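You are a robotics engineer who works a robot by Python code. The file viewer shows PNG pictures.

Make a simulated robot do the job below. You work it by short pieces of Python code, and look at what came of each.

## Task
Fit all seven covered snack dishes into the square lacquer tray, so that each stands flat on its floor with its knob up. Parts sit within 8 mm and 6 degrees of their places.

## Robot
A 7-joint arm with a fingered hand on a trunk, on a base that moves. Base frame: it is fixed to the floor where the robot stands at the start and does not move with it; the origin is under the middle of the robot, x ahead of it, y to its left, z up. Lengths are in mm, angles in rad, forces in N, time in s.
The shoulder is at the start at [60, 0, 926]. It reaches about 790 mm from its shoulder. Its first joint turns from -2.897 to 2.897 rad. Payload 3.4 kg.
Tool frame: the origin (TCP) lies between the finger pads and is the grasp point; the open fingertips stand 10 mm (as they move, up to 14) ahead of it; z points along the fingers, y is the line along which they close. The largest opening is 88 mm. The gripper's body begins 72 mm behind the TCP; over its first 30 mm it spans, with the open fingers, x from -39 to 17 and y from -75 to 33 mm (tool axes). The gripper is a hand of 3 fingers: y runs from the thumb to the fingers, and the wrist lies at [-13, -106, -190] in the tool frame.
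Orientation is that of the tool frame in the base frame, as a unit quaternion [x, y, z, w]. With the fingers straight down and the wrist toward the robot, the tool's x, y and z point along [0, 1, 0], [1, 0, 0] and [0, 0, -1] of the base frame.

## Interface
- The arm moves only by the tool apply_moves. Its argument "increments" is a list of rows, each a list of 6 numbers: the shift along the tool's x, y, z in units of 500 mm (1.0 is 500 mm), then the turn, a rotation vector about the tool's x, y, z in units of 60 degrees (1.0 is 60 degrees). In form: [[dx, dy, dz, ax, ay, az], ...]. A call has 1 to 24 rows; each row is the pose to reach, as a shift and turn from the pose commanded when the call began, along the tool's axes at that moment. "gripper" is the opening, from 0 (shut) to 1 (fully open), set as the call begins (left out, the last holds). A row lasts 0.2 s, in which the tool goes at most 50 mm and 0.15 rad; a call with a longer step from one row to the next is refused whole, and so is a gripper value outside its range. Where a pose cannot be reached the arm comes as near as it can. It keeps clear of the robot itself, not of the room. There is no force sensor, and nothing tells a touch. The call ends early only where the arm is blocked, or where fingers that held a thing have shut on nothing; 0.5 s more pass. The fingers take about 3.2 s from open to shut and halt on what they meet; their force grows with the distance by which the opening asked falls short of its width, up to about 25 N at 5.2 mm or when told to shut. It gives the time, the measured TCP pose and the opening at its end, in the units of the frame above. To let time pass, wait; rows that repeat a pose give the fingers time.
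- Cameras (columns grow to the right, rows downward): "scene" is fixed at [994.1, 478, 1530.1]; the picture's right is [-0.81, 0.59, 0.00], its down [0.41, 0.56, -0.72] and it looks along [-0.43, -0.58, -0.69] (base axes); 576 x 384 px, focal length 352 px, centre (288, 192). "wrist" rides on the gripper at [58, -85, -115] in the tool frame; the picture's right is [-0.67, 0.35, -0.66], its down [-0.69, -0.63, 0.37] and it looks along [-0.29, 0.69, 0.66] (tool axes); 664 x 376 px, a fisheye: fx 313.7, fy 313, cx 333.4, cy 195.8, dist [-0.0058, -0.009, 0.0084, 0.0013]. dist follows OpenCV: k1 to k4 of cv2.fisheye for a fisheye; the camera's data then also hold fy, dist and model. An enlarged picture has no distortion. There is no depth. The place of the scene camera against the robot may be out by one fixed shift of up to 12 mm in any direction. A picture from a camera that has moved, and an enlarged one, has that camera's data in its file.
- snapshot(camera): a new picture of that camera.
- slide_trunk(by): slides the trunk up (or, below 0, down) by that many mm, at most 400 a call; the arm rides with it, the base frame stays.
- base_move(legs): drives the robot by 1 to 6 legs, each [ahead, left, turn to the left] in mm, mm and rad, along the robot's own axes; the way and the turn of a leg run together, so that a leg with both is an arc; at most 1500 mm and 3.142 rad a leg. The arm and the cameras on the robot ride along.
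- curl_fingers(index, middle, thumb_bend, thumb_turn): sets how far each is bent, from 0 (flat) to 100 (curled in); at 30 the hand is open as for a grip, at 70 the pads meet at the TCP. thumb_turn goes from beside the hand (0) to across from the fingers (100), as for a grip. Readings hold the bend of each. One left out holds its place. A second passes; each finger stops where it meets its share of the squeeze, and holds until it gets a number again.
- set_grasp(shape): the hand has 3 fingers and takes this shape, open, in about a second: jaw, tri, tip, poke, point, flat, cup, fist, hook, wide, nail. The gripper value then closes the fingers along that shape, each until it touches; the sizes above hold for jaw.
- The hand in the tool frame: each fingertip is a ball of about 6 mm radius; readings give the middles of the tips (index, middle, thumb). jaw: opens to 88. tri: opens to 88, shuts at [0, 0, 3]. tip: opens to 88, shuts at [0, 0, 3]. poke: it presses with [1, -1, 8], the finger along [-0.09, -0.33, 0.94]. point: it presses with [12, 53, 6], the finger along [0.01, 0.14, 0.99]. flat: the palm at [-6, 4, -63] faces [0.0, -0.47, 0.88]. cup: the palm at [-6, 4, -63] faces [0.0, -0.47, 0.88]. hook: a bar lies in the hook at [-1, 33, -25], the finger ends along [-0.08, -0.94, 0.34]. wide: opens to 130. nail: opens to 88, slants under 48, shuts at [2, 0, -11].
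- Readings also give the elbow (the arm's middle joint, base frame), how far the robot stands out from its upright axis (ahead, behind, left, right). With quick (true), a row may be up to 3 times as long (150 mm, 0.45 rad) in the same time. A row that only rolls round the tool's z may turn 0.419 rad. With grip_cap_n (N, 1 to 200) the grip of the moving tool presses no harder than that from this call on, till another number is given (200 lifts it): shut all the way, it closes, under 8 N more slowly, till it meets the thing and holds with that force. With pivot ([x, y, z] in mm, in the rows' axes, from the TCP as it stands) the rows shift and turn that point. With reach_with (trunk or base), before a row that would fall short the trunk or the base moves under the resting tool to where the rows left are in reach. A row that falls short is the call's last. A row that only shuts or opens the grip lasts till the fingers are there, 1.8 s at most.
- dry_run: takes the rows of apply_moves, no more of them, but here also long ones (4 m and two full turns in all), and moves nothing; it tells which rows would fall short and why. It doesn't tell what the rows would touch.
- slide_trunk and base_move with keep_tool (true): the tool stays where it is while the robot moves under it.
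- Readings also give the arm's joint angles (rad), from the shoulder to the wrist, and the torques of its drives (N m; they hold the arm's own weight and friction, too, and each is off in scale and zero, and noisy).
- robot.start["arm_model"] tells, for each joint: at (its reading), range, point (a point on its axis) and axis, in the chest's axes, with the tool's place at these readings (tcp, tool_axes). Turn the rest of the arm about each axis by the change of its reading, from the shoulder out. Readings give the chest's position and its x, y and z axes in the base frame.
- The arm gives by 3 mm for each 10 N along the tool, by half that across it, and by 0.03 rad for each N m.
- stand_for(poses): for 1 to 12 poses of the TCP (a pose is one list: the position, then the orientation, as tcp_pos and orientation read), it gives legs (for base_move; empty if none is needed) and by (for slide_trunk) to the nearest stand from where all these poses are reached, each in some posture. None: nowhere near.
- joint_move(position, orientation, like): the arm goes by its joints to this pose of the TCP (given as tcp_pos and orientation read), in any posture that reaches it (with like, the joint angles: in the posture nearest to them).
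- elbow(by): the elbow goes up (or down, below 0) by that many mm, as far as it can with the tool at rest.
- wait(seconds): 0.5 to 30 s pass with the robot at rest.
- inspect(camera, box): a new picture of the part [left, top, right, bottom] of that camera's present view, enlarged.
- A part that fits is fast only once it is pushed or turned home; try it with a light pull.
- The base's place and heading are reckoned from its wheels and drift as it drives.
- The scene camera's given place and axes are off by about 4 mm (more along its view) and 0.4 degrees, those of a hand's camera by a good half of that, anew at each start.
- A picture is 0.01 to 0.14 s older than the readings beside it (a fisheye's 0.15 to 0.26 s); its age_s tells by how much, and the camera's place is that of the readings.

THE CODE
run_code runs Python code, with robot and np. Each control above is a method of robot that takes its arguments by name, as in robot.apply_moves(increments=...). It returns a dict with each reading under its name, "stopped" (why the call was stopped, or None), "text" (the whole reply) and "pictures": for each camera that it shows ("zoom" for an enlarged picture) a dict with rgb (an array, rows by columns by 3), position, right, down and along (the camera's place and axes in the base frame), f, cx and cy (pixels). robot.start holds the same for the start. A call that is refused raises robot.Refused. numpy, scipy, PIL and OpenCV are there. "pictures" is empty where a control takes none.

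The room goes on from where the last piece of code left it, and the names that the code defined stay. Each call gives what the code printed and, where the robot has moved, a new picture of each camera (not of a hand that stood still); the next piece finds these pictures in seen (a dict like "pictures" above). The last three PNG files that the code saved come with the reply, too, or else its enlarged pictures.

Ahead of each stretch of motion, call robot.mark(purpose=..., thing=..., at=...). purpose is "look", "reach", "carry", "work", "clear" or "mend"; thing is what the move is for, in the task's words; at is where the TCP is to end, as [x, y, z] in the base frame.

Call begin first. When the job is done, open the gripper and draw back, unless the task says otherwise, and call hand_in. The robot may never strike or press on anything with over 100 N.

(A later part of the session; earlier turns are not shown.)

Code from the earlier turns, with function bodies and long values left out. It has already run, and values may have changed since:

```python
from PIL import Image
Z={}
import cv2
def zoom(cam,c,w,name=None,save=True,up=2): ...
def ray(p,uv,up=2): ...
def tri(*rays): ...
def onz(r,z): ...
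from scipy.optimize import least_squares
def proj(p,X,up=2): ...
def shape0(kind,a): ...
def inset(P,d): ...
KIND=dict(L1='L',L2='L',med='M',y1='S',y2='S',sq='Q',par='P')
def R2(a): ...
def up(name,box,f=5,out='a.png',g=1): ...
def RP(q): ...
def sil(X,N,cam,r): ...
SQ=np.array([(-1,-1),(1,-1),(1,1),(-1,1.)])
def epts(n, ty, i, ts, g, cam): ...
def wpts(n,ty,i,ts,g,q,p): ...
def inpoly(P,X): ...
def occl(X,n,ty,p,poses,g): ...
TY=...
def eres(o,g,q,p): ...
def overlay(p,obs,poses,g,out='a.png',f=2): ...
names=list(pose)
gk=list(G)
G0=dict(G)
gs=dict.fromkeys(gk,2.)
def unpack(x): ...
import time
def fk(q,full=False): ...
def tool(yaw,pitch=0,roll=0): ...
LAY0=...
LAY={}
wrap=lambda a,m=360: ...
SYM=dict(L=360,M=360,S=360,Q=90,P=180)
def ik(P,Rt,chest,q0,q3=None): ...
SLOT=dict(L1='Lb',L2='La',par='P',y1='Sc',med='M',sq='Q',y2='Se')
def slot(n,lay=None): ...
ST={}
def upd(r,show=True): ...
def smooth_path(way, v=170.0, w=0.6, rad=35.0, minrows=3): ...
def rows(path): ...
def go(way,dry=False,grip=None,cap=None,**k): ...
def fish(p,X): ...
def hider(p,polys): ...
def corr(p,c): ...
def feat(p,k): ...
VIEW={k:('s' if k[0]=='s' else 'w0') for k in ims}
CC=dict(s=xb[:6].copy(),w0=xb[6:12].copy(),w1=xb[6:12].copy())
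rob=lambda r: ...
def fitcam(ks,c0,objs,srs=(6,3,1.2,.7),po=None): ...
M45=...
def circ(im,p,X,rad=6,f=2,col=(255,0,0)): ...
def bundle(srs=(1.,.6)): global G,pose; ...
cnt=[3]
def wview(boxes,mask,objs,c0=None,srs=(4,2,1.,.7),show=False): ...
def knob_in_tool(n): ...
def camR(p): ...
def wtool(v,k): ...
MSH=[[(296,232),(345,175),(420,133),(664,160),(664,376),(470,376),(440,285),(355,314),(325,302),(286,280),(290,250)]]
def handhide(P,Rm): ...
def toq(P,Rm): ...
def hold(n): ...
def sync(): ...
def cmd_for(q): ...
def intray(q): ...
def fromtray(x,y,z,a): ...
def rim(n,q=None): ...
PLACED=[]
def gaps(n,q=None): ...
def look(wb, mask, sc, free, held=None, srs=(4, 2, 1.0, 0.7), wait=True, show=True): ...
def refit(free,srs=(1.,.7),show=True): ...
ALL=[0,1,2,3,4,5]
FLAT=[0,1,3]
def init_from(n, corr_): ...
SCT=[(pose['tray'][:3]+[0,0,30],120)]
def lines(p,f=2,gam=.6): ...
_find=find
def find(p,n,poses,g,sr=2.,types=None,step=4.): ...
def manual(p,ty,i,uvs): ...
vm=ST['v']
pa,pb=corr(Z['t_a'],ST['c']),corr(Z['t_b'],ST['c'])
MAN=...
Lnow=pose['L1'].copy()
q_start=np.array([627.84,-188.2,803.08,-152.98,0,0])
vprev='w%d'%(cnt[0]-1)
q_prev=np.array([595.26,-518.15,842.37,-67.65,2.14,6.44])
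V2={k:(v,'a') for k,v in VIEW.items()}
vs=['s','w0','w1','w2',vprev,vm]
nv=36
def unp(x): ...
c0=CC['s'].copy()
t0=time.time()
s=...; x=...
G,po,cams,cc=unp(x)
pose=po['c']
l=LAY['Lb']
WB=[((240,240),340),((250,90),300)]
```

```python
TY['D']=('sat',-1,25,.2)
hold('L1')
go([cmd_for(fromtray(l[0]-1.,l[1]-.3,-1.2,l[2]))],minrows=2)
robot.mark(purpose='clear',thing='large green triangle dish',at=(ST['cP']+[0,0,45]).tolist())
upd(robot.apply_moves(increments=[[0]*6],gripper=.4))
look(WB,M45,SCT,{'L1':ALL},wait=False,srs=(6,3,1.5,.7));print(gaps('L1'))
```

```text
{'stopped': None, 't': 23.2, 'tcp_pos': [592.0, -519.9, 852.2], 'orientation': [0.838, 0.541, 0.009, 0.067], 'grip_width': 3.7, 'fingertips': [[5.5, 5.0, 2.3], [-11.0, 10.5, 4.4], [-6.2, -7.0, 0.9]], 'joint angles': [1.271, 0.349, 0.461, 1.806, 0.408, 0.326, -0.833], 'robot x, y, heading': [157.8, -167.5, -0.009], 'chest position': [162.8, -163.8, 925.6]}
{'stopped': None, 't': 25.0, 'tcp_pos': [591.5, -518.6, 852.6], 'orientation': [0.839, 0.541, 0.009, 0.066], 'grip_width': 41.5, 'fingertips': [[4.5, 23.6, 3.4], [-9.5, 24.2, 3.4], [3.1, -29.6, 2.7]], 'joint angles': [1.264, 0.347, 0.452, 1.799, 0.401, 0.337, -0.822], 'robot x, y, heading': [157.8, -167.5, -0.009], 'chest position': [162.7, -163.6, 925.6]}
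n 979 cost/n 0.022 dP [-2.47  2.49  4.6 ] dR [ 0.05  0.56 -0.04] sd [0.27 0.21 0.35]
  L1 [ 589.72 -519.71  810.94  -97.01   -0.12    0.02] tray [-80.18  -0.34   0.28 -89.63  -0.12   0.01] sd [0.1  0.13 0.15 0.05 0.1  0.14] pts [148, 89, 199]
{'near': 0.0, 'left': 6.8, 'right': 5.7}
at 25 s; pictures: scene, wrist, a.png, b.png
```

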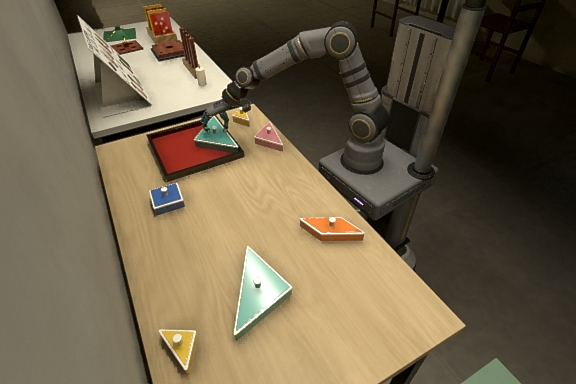

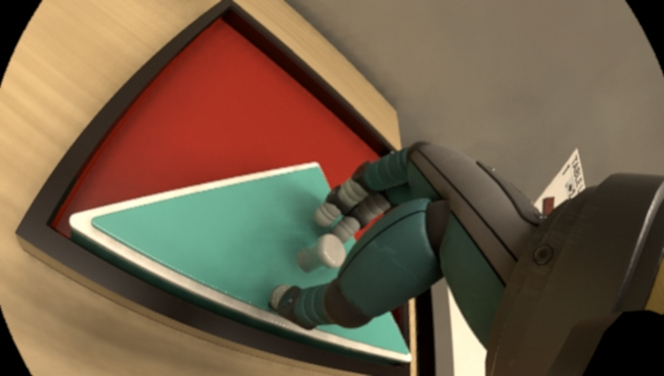

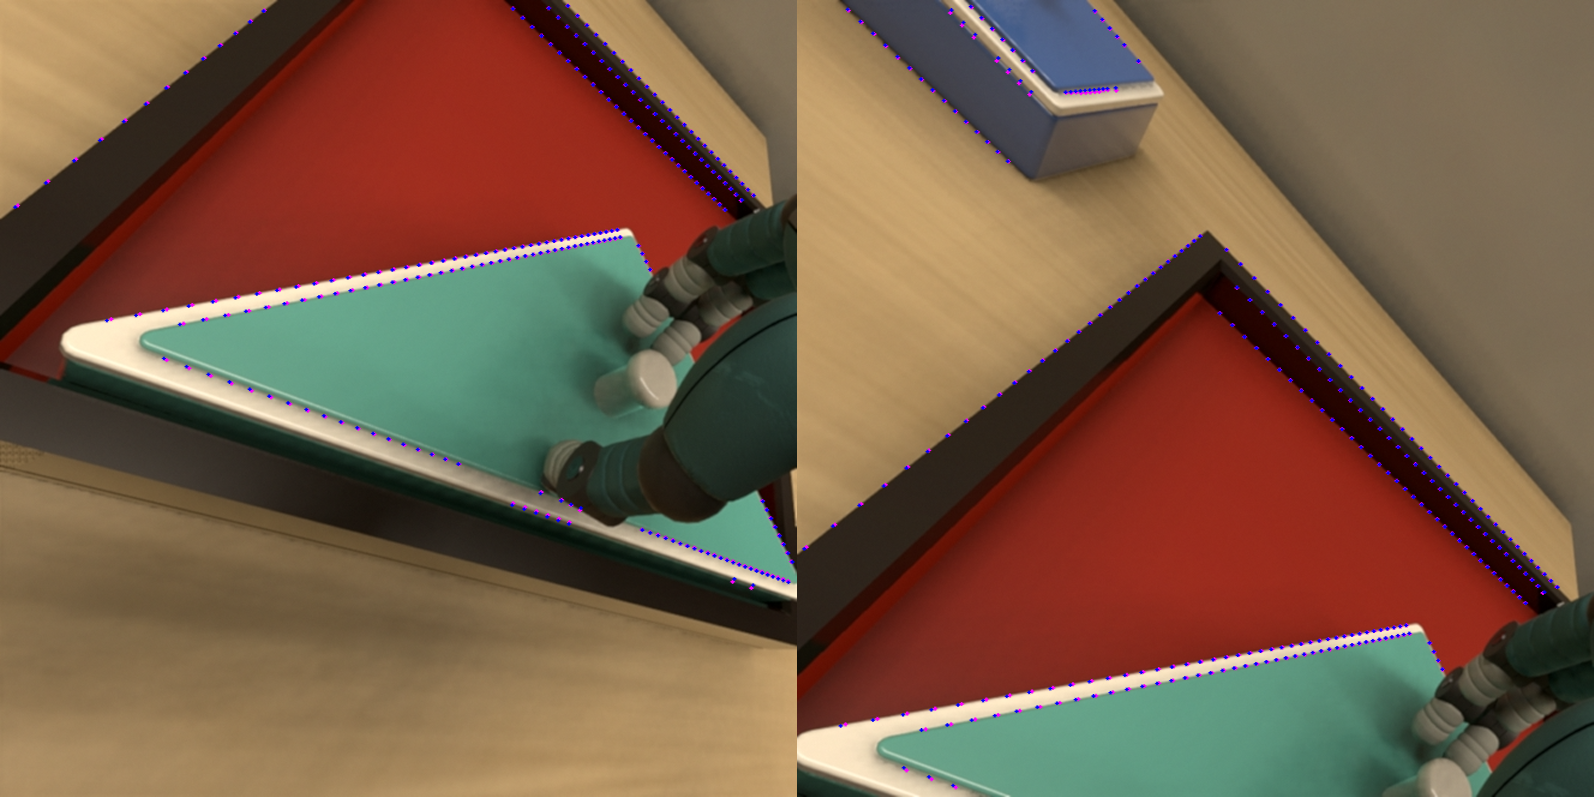

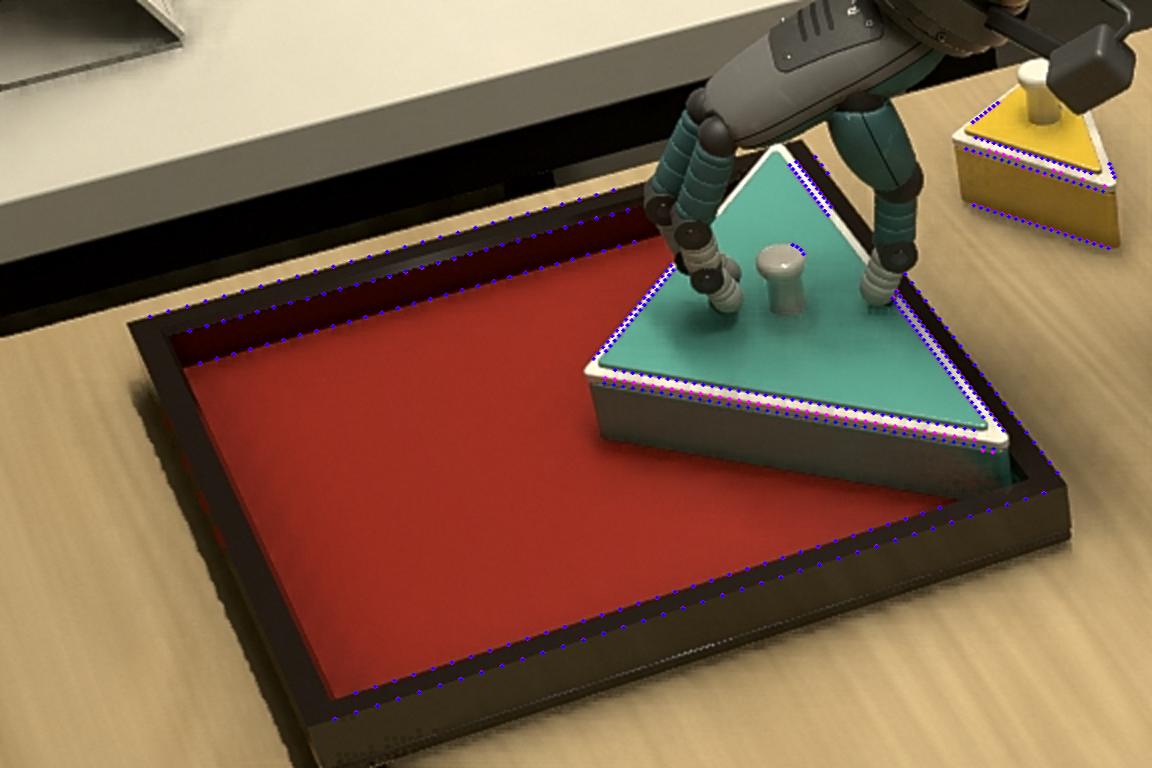

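```python
def settle(n):
    pose[n][2]=pose['tray'][2]+G['Tf'];pose[n][4:]=0
    if n not in PLACED: PLACED.append(n)
settle('L1');KN=np.array([-1.7,0,3.])
NAME=dict(L1='large green triangle dish',L2='second large green triangle dish',par='orange parallelogram dish',y1='small yellow triangle dish',med='pink triangle dish',sq='blue square dish',y2='second small yellow triangle dish')
def grasp_cmd(n,Rw): return pose[n][:3]+[0,0,G['H']+G['hl']+10]-Rw@KN-ST['dP'],ST['dR'].T@Rw
def reach(n,yaw,dP=(-3,2,1.5),dry=False,via=[],zc=905):
    ST['dP']=np.array(dP,float);ST['dR']=np.eye(3);P,Rm=grasp_cmd(n,tool(yaw))
    way=[(np.r_[ST['cP'][:2],zc],ST['cR'])]+via+[(np.r_[P[:2],zc],Rm),(P+[0,0,22],Rm)]
    if not dry: robot.mark(purpose='reach',thing=NAME[n],at=P.tolist())
    go(way,dry=dry,v=200,rad=25)
reach('L2',18,dry=True);reach('L2',18)
look([((260,240),340)],M45,[(pose['L2'][:3]+[0,0,25],150)],{});print(knob_in_tool('L2'))
```

```text
23 every row is in reach
fingertips at the last pose, as now bent (base frame): [[818.0, 87.0, 864.0], [823.0, 74.0, 864.0], [768.0, 68.0, 865.0]]
{'stopped': None, 't': 30.5, 'tcp_pos': [797.5, 76.6, 866.8], 'orientation': [0.587, 0.809, -0.001, -0.001], 'grip_width': 37.1, 'fingertips': [[4.5, 23.6, 3.4], [-9.5, 24.2, 3.4], [-0.4, -24.0, 2.0]], 'joint angles': [-0.099, 0.833, 0.557, 1.004, -0.618, 0.784, 0.351], 'robot x, y, heading': [157.8, -167.4, -0.009], 'chest position': [161.4, -162.6, 925.3]}
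n 496 cost/n 0.027 dP [-4.76 -1.12  0.14] dR [-0.21  0.4   0.05] sd [0.21 0.56 0.42]
[ 0.75  2.83 23.62]
at 31 s; pictures: scene, wrist, a.png, b.png
```

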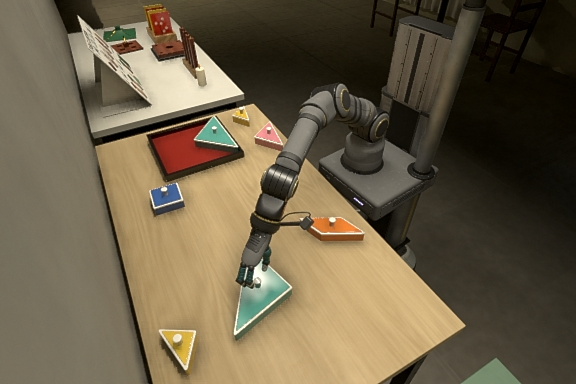

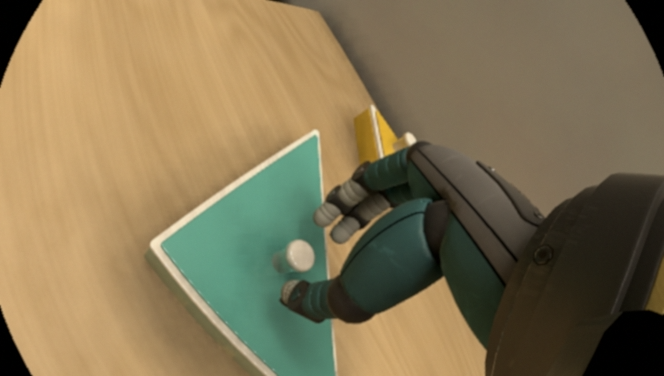

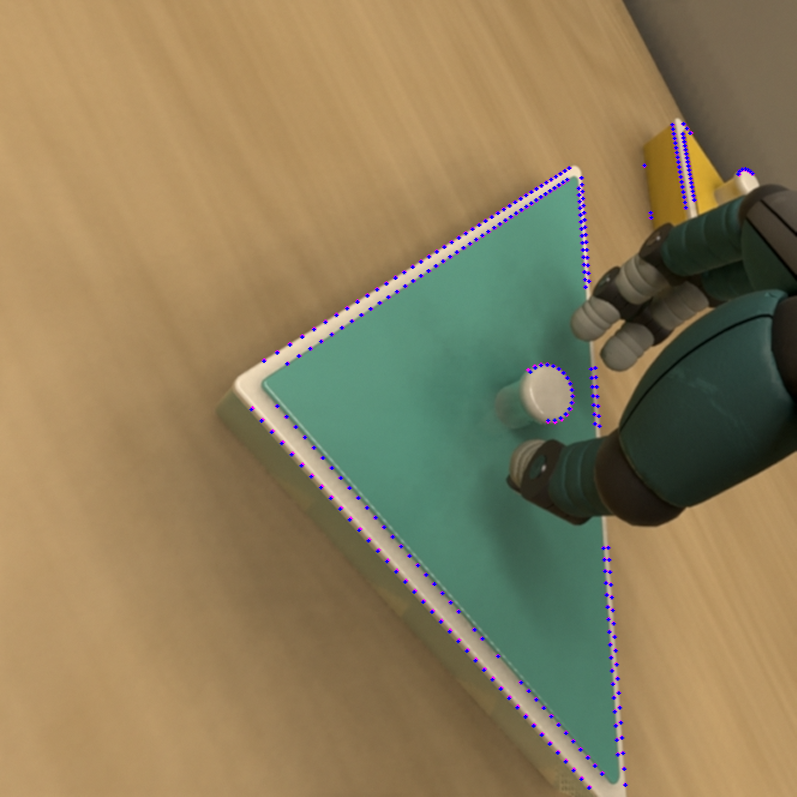

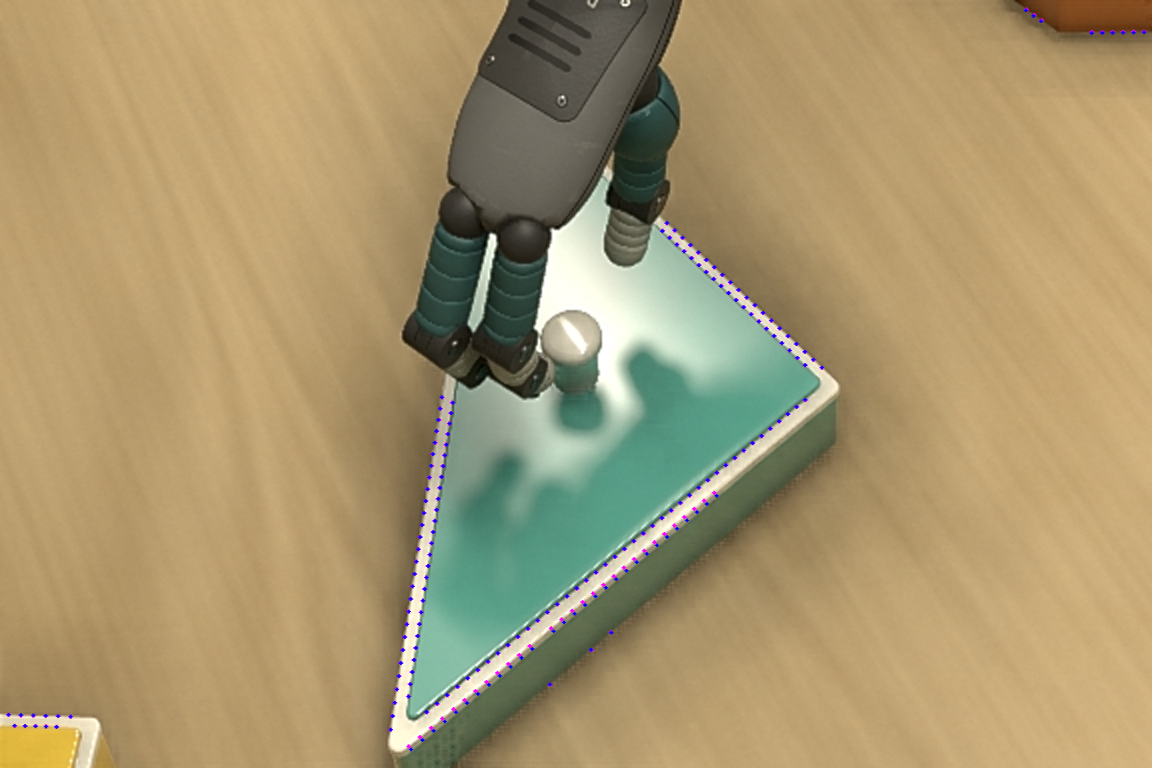

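```python
def grasp(n,cap=8,sw=110):
    P,Rm=grasp_cmd(n,ST['Rw']);go([(P+[0,0,10],Rm),(P,Rm)],v=60)
    upd(robot.apply_moves(increments=[[0]*6],gripper=0,grip_cap_n=cap))
    look([((260,240),340)],MSH,[(pose[n][:3]+[0,0,25],sw)],{n:ALL},wait=False,show=False);hold(n);print(knob_in_tool(n))
grasp('L2',8,150)
l=LAY['La'];Ph,Rh=cmd_for(fromtray(l[0],l[1],0,l[2]))
robot.mark(purpose='carry',thing=NAME['L2'],at=Ph.tolist())
go([(ST['cP']+[0,0,25],ST['cR'])],v=60)
look([((260,240),340)],MSH,[(pose['L2'][:3]+[0,0,45],170)],{'L2':ALL},held='L2',srs=(8,4,2,1,.7));print(ST['r']['fingertips'])
```

```text
{'stopped': None, 't': 32.3, 'tcp_pos': [798.8, 77.8, 846.0], 'orientation': [0.587, 0.809, -0.001, -0.001], 'grip_width': 37.1, 'fingertips': [[4.5, 23.6, 3.4], [-9.5, 24.2, 3.4], [-0.4, -24.0, 2.0]], 'joint angles': [-0.108, 0.857, 0.536, 1.026, -0.63, 0.737, 0.37], 'robot x, y, heading': [157.8, -167.4, -0.009], 'chest position': [161.5, -162.6, 925.3]}
{'stopped': None, 't': 34.4, 'tcp_pos': [798.5, 77.8, 846.0], 'orientation': [0.587, 0.809, -0.001, -0.001], 'grip_width': 9.3, 'fingertips': [[5.5, 11.0, 3.5], [-9.8, 8.8, 3.0], [-0.1, -10.8, 1.8]], 'joint angles': [-0.106, 0.853, 0.534, 1.031, -0.63, 0.735, 0.372], 'robot x, y, heading': [157.8, -167.4, -0.009], 'chest position': [161.5, -162.5, 925.3]}
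n 451 cost/n 0.03 dP [-5.24 -2.47 -1.04] dR [-0.57 -0.01 -0.09] sd [0.66 0.85 1.16]
  L2 [793.41  76.77 802.76  51.6    0.74   1.03] tray [ 45.22 617.36  -7.9   58.98   0.6    1.12] sd [0.17 0.5  0.5  0.11 0.39 0.28] pts [210, 158]
[0.14 0.79 2.13]
{'stopped': None, 't': 35.6, 'tcp_pos': [799.3, 78.1, 872.4], 'orientation': [0.587, 0.809, -0.001, -0.001], 'grip_width': 7.6, 'fingertips': [[5.5, 11.0, 3.5], [-9.0, 8.0, 2.8], [1.2, -9.7, 2.6]], 'joint angles': [-0.112, 0.838, 0.552, 0.976, -0.607, 0.803, 0.342], 'robot x, y, heading': [157.7, -167.4, -0.009], 'chest position': [161.7, -162.4, 925.3]}
n 461 cost/n 0.027 dP [-6.07 -2.42 -0.36] dR [-0.77  0.1  -0.18] sd [0.76 0.96 1.3 ]
  L2 [790.34  77.36 827.44  48.76   0.64   4.47] tray [ 42.1  617.55  16.78  56.14   0.06   4.52] sd [0.21 0.56 0.61 0.14 0.44 0.32] pts [204, 123]
[[5.5, 11.0, 3.5], [-9.0, 8.0, 2.8], [1.2, -9.7, 2.6]]
at 36 s; pictures: scene, wrist, a.png, b.png
```

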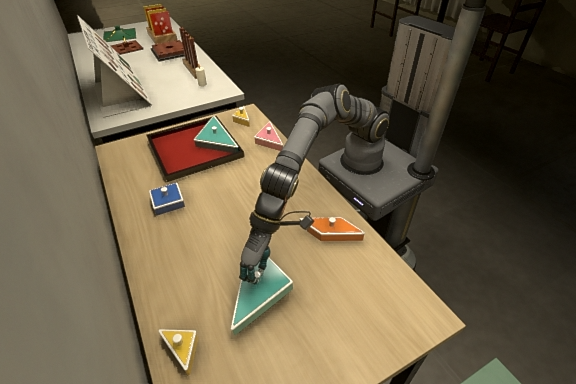

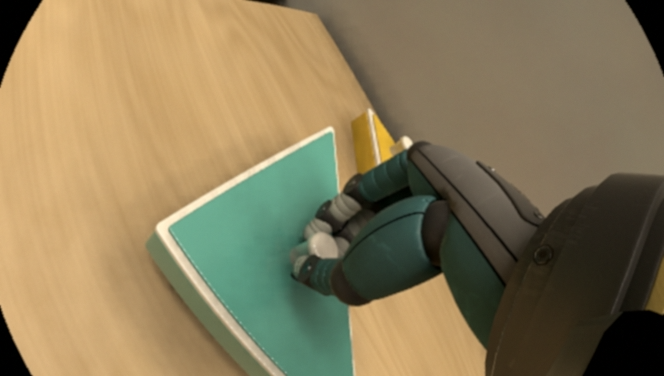

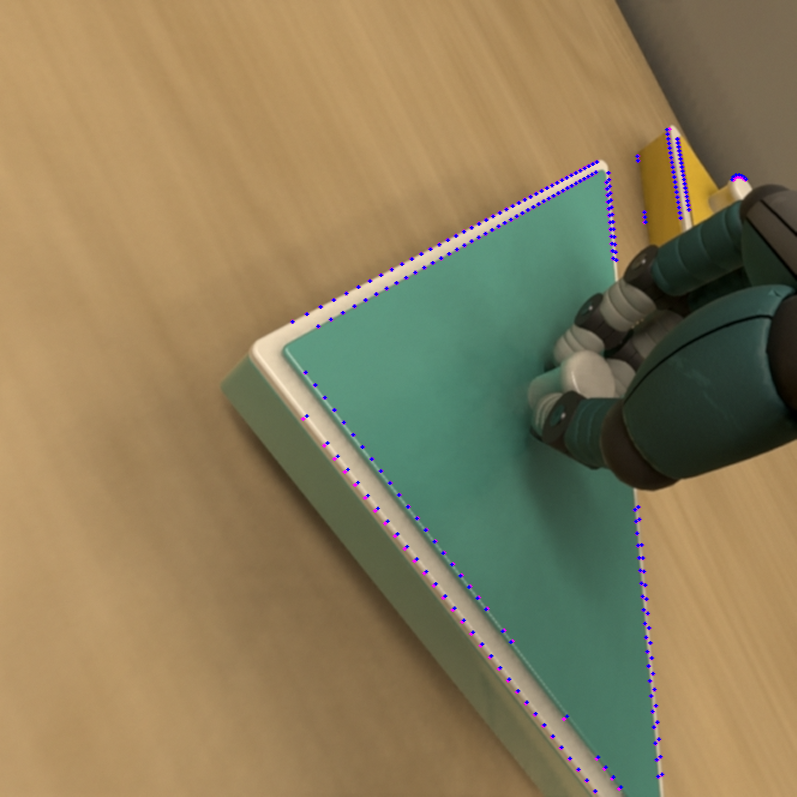

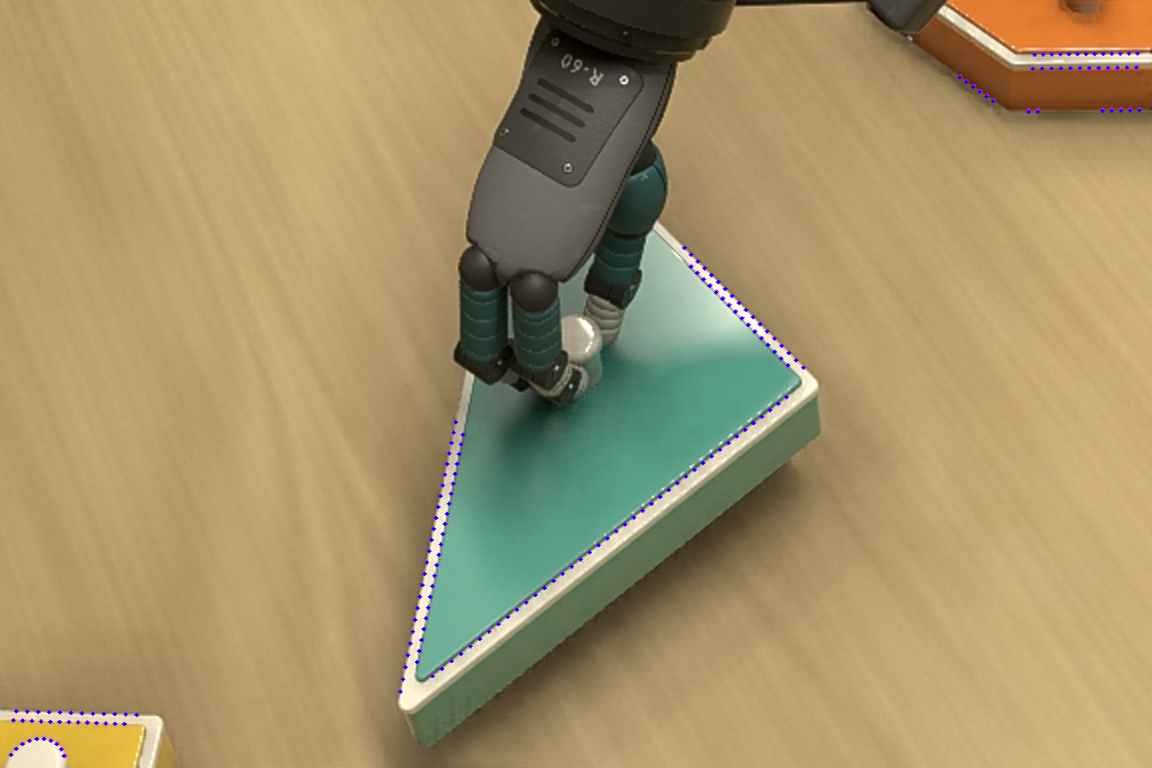

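```python
def carry(n,dx=0,dy=0,zh=42,zc=72,dry=False,via=[],v=160):
    l=LAY[SLOT[n]];a=intray(pose[n])[3];a+=wrap(l[2]-a,SYM[KIND[n]]);l[2]=a
    Ph,Rh=cmd_for(fromtray(l[0]+dx,l[1]+dy,zh,a));z=Ph[2]+zc-zh
    way=[(np.r_[ST['cP'][:2],min(z,ST['cP'][2]+60)],ST['cR'])]+via+[(np.r_[Ph[:2],z],Rh),(Ph,Rh)]
    if not dry: robot.mark(purpose='carry',thing=NAME[n],at=(Ph-[0,0,zh]).tolist())
    go(way,dry=dry,v=v,rad=25)
hold('L2');ST['dP']=np.array([-2.3,4,1]);ST['dR']=np.eye(3)
carry('L2',1.5,1.5,dry=True)
```

```text
24 every row is in reach
fingertips at the last pose, as now bent (base frame): [[674.0, -613.0, 894.0], [663.0, -622.0, 895.0], [655.0, -603.0, 894.0]]
at 36 s; pictures: scene, wrist
```

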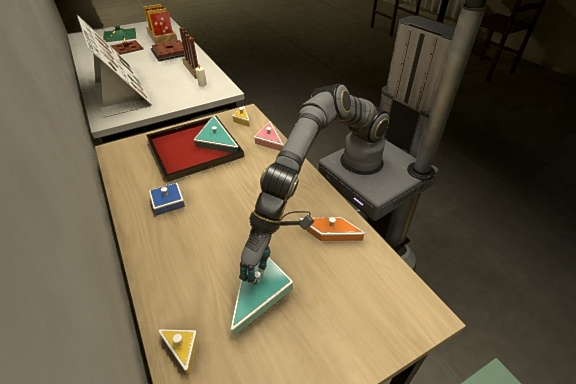

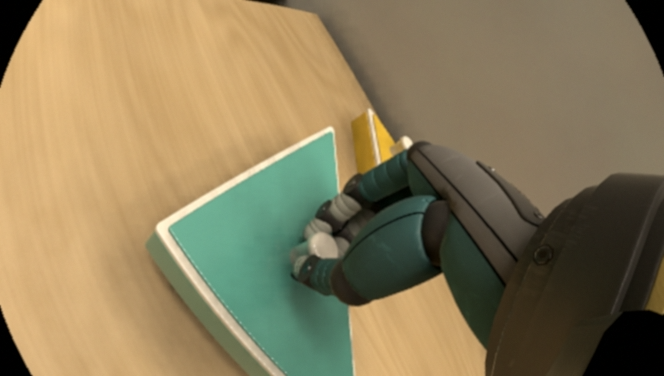

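```python
carry('L2',1.5,1.5)
WB=[((240,240),340),((160,130),300)]
look(WB,MSH,SCT,{'L2':ALL,'L1':FLAT},held='L2',srs=(10,5,2.5,1.2,.7));print(ST['r']['fingertips'],gaps('L2'))
```

```text
{'stopped': None, 't': 41.9, 'tcp_pos': [662.2, -610.2, 897.4], 'orientation': [0.899, 0.435, -0.008, 0.04], 'grip_width': 7.8, 'fingertips': [[4.6, 10.2, 3.1], [-8.3, 6.7, 3.1], [-0.4, -9.9, 2.1]], 'joint angles': [0.99, 0.744, 0.307, 1.009, -0.206, 0.703, -0.079], 'robot x, y, heading': [157.8, -167.4, -0.009], 'chest position': [161.5, -163.4, 925.2]}
n 1355 cost/n 0.03 dP [-3.64  4.03  0.52] dR [ 0.07  0.03 -0.02] sd [0.23 0.29 0.22]
  L2 [ 658.66 -605.46  852.17   -7.02   -0.1    -0.3 ] tray [ -0.81 -76.52  41.5    0.36  -0.07  -0.31] sd [0.13 0.21 0.17 0.08 0.15 0.1 ] pts [221, 107, 164]
  L1 [ 589.65 -520.28  810.67  -97.05    0.      0.  ] tray [-80.18  -0.91   0.   -89.67   0.     0.  ] sd [0.07 0.11 0.05] pts [77, 0, 296]
[[4.6, 10.2, 3.1], [-8.3, 6.7, 3.1], [-0.4, -9.9, 2.1]] {'far': 6.8, 'near': 5.7, 'right': 3.7, 'L1': -0.3}
at 42 s; pictures: scene, wrist, a.png, b.png
```

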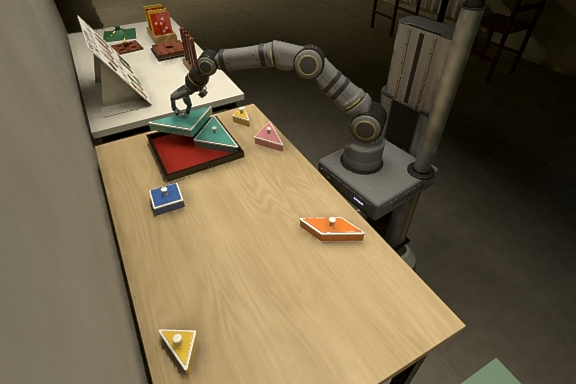

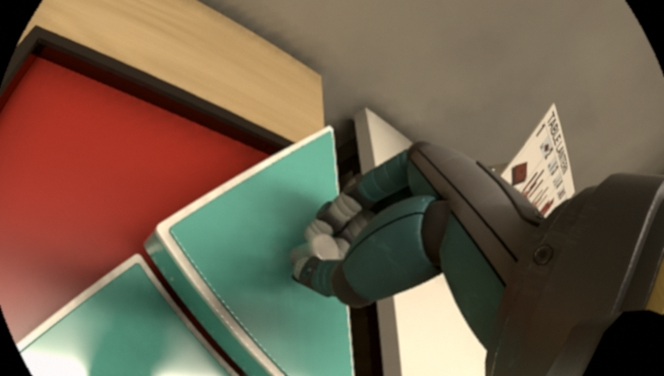

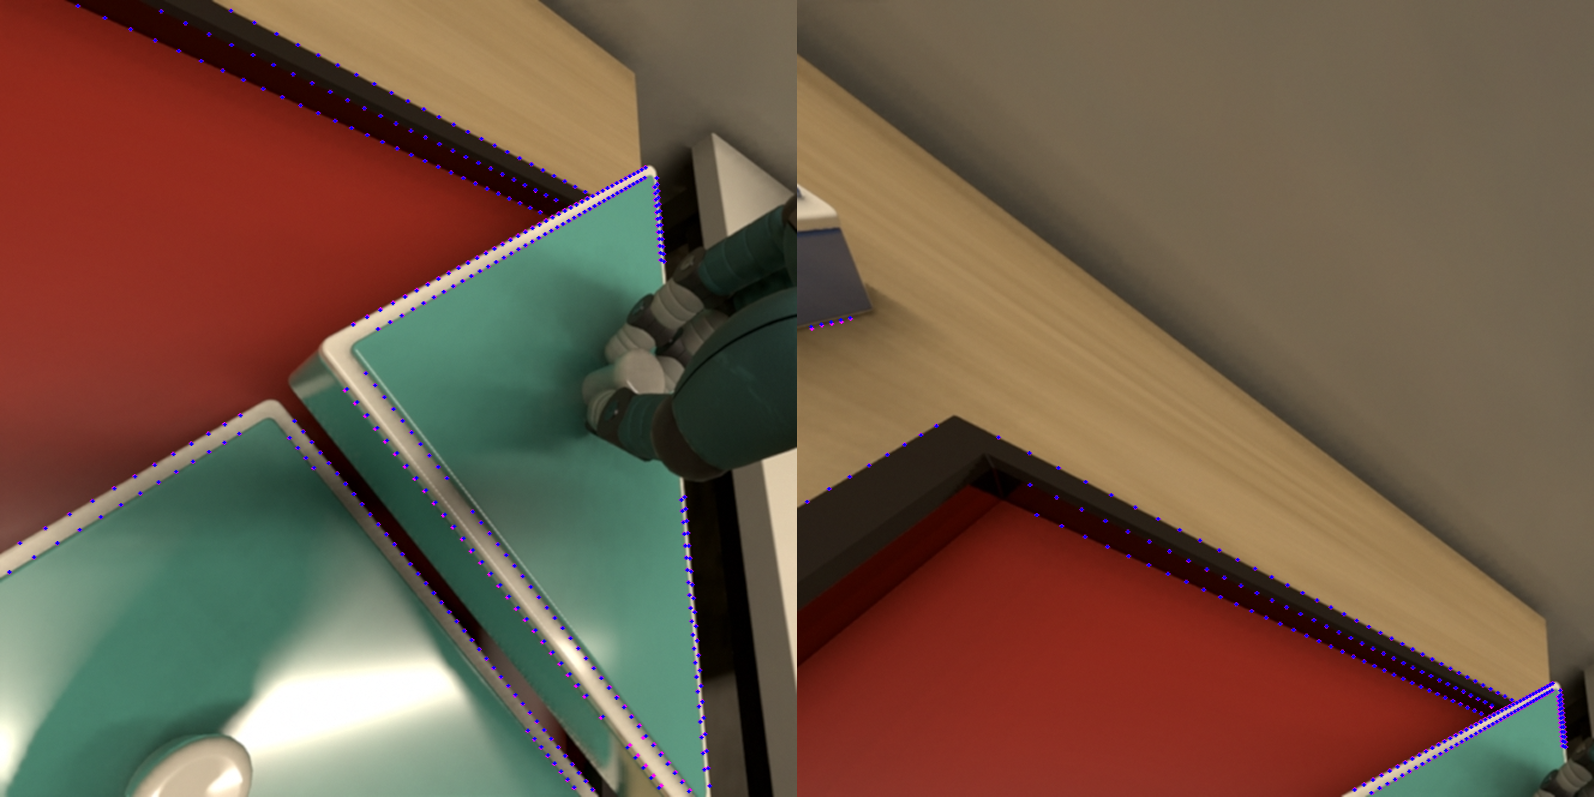

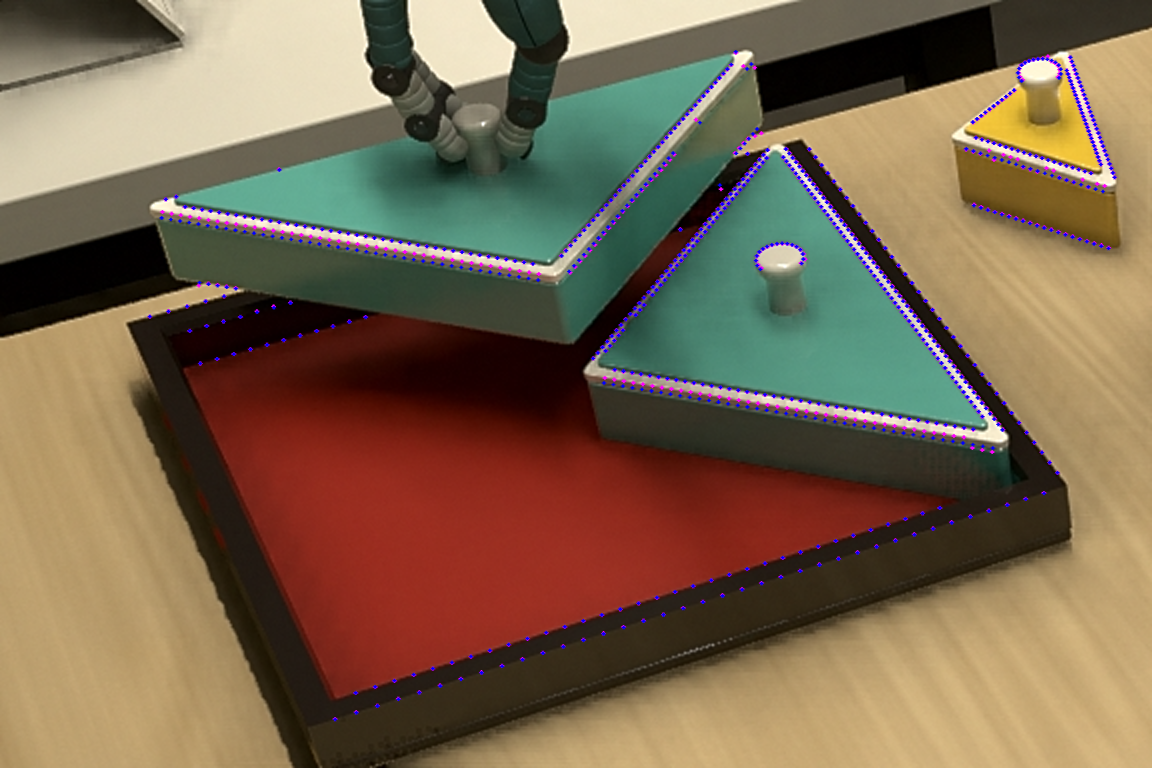

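```python
def lower(n,pts,v=40,check=True):
    hold(n);a=LAY[SLOT[n]][2]
    for p in pts: print(p,gaps(n,np.r_[p[:3],a+(p[3] if len(p)>3 else 0)]))
    go([cmd_for(fromtray(*p[:3],a+(p[3] if len(p)>3 else 0))) for p in pts],v=v,minrows=2)
lower('L2',[(2.8,-78.3,34),(2.,-78.3,16),(-.8,-79.5,3)])
look(WB,MSH,SCT,{'L2':ALL,'L1':FLAT},held='L2');print(ST['r']['fingertips'],gaps('L2'))
```

```text
(2.8, -78.3, 34) {'far': 3.4, 'near': 9.0, 'right': 2.7, 'L1': 3.1}
(2.0, -78.3, 16) {'far': 4.2, 'near': 8.2, 'right': 2.7, 'L1': 2.6}
(-0.8, -79.5, 3) {'far': 7.0, 'near': 5.4, 'right': 1.5, 'L1': 1.4}
{'stopped': None, 't': 44.2, 'tcp_pos': [662.1, -613.6, 856.8], 'orientation': [0.902, 0.431, -0.008, 0.039], 'grip_width': 7.5, 'fingertips': [[4.6, 10.2, 3.1], [-9.8, 6.5, 4.2], [1.3, -10.7, 1.8]], 'joint angles': [0.984, 0.777, 0.284, 1.079, -0.213, 0.6, -0.063], 'robot x, y, heading': [157.8, -167.4, -0.009], 'chest position': [161.5, -163.5, 925.2]}
n 1340 cost/n 0.033 dP [-3.07  4.41  0.78] dR [-0.05 -0.15 -0.18] sd [0.19 0.21 0.19]
  L2 [ 659.4  -607.77  813.73   -7.77    0.18   -0.49] tray [  0.23 -78.71   3.06  -0.39   0.24  -0.46] sd [0.12 0.19 0.14 0.08 0.12 0.09] pts [216, 107, 180]
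  L1 [ 589.65 -520.21  810.67  -97.04    0.      0.  ] tray [-80.18  -0.85   0.   -89.66   0.     0.  ] sd [0.07 0.11 0.05] pts [94, 0, 299]
[[4.6, 10.2, 3.1], [-9.8, 6.5, 4.2], [1.3, -10.7, 1.8]] {'far': 6.3, 'near': 6.2, 'right': 1.5, 'L1': 0.9}
at 45 s; pictures: scene, wrist, a.png, b.png
```

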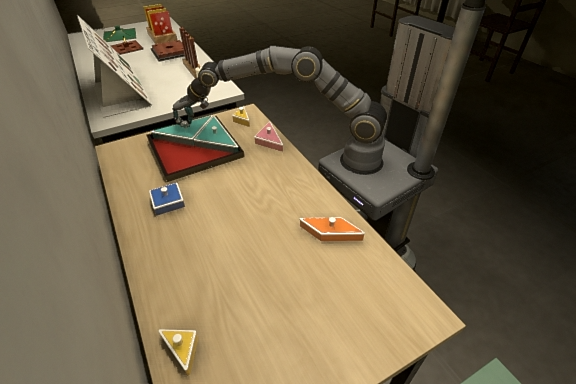

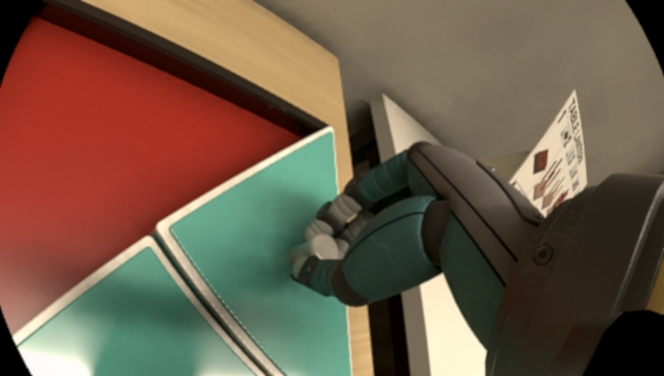

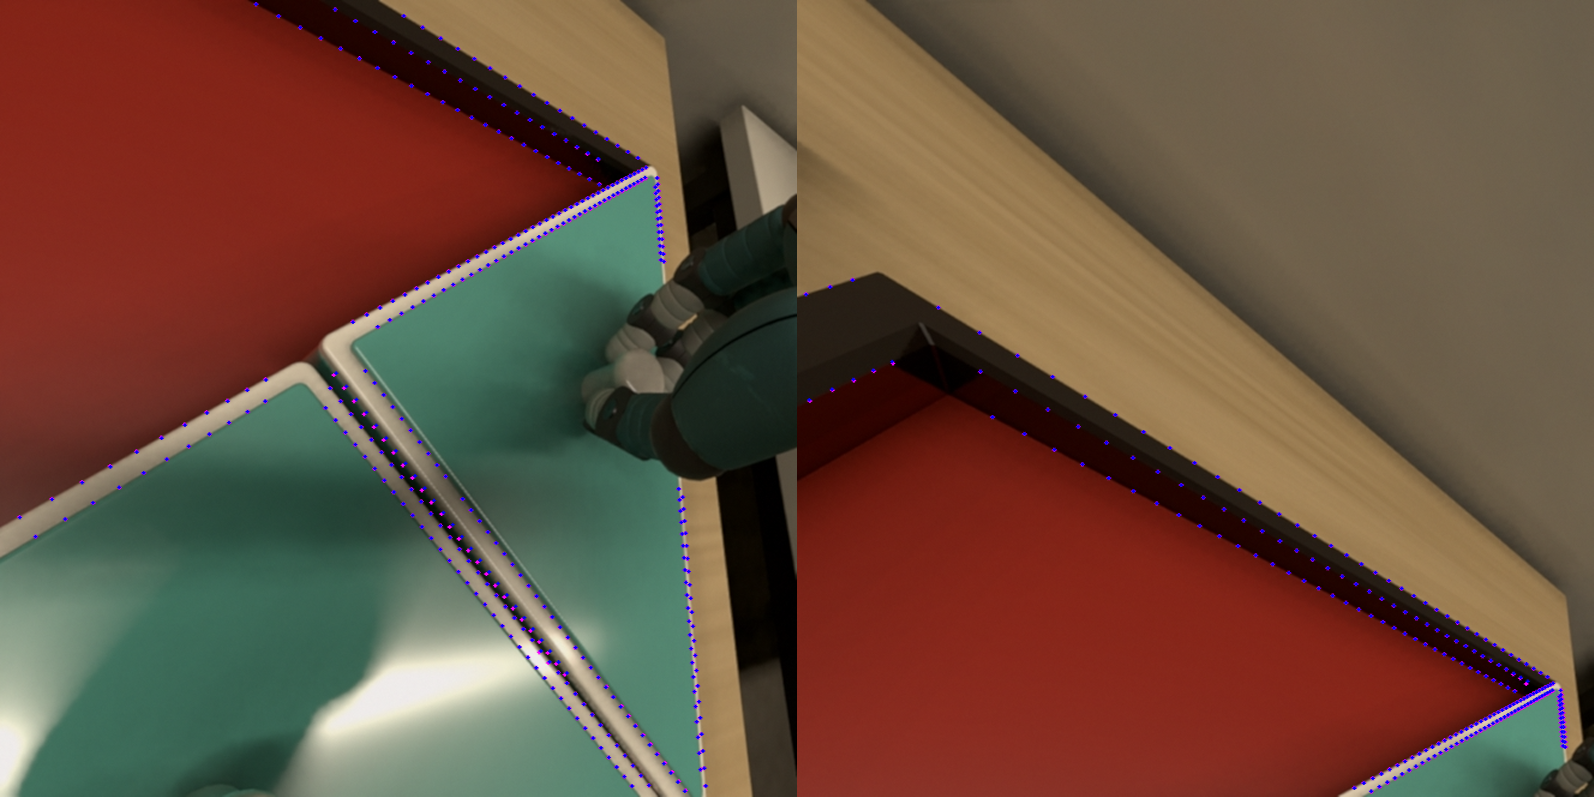

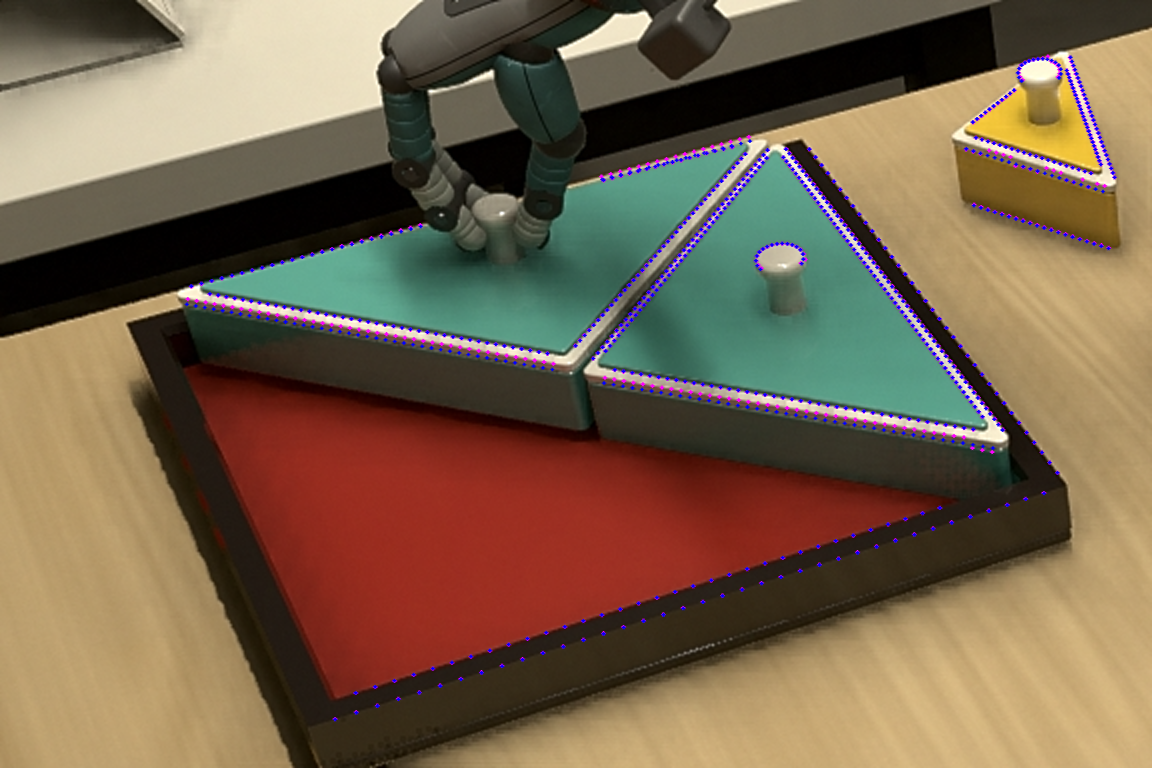

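```python
def release(n,others=None):
    robot.mark(purpose='clear',thing=NAME[n],at=(ST['cP']+[0,0,50]).tolist())
    upd(robot.apply_moves(increments=[[0]*6],gripper=.36))
    look(WB,M45,SCT,{n:ALL,**{m:FLAT for m in (PLACED if others is None else others)}},wait=False,srs=(3,1.5,.7));print(gaps(n))
    q=intray(pose[n]);ok=abs(q[2])<1.2 and abs(q[4:]).max()<1.2
    if ok: settle(n)
    return ok
lower('L2',[(-1.6,-80.1,-.5)])
if release('L2'):
    reach('par',-14,dP=(-4.5,1,1))
    look([((260,240),340)],M45,[(pose['par'][:3]+[0,0,25],110)],{});print(knob_in_tool('par'))
```

```text
(-1.6, -80.1, -0.5) {'far': 7.8, 'near': 4.6, 'right': 0.9, 'L1': 1.3}
{'stopped': None, 't': 45.5, 'tcp_pos': [661.0, -614.4, 854.6], 'orientation': [0.899, 0.436, -0.014, 0.038], 'grip_width': 7.5, 'fingertips': [[4.6, 10.2, 3.1], [-9.8, 6.5, 4.2], [1.3, -10.7, 1.8]], 'joint angles': [0.986, 0.785, 0.284, 1.072, -0.216, 0.607, -0.077], 'robot x, y, heading': [157.8, -167.4, -0.009], 'chest position': [161.5, -163.4, 925.2]}
{'stopped': None, 't': 47.0, 'tcp_pos': [660.7, -614.7, 854.6], 'orientation': [0.899, 0.435, -0.014, 0.038], 'grip_width': 32.3, 'fingertips': [[4.8, 21.1, 3.1], [-9.1, 22.0, 3.2], [-0.1, -22.1, 1.8]], 'joint angles': [0.986, 0.787, 0.284, 1.07, -0.216, 0.607, -0.077], 'robot x, y, heading': [157.8, -167.5, -0.009], 'chest position': [161.3, -163.3, 925.2]}
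n 1284 cost/n 0.033 dP [-3.2   3.93  1.02] dR [ 0.05 -0.   -0.03] sd [0.18 0.21 0.21]
  L2 [ 657.57 -608.9   810.62   -7.6     0.09   -0.21] tray [ -1.44 -80.07  -0.05  -0.22   0.12  -0.19] sd [0.12 0.2  0.14 0.08 0.13 0.09] pts [196, 105, 169]
  L1 [ 589.65 -520.17  810.67  -97.03    0.      0.  ] tray [-80.19  -0.8    0.   -89.66   0.     0.  ] sd [0.07 0.12 0.05] pts [94, 0, 280]
{'far': 7.8, 'near': 4.7, 'right': 0.5, 'L1': 1.0}
{'stopped': None, 't': 52.6, 'tcp_pos': [548.6, 36.3, 868.1], 'orientation': [0.789, 0.614, -0.002, 0.001], 'grip_width': 32.6, 'fingertips': [[5.1, 22.3, 3.2], [-9.1, 22.0, 3.2], [-0.1, -22.1, 1.8]], 'joint angles': [0.791, -0.435, 1.384, 2.147, -0.115, 0.663, 0.986], 'robot x, y, heading': [157.8, -167.4, -0.009], 'chest position': [161.1, -161.5, 926.2]}
n 288 cost/n 0.022 dP [-1.91 -2.93  0.73] dR [-0.27 -0.05 -0.12] sd [1.04 1.12 0.8 ]
[ 1.59 -3.52 24.72]
at 53 s; pictures: scene, wrist, a.png, b.png
```

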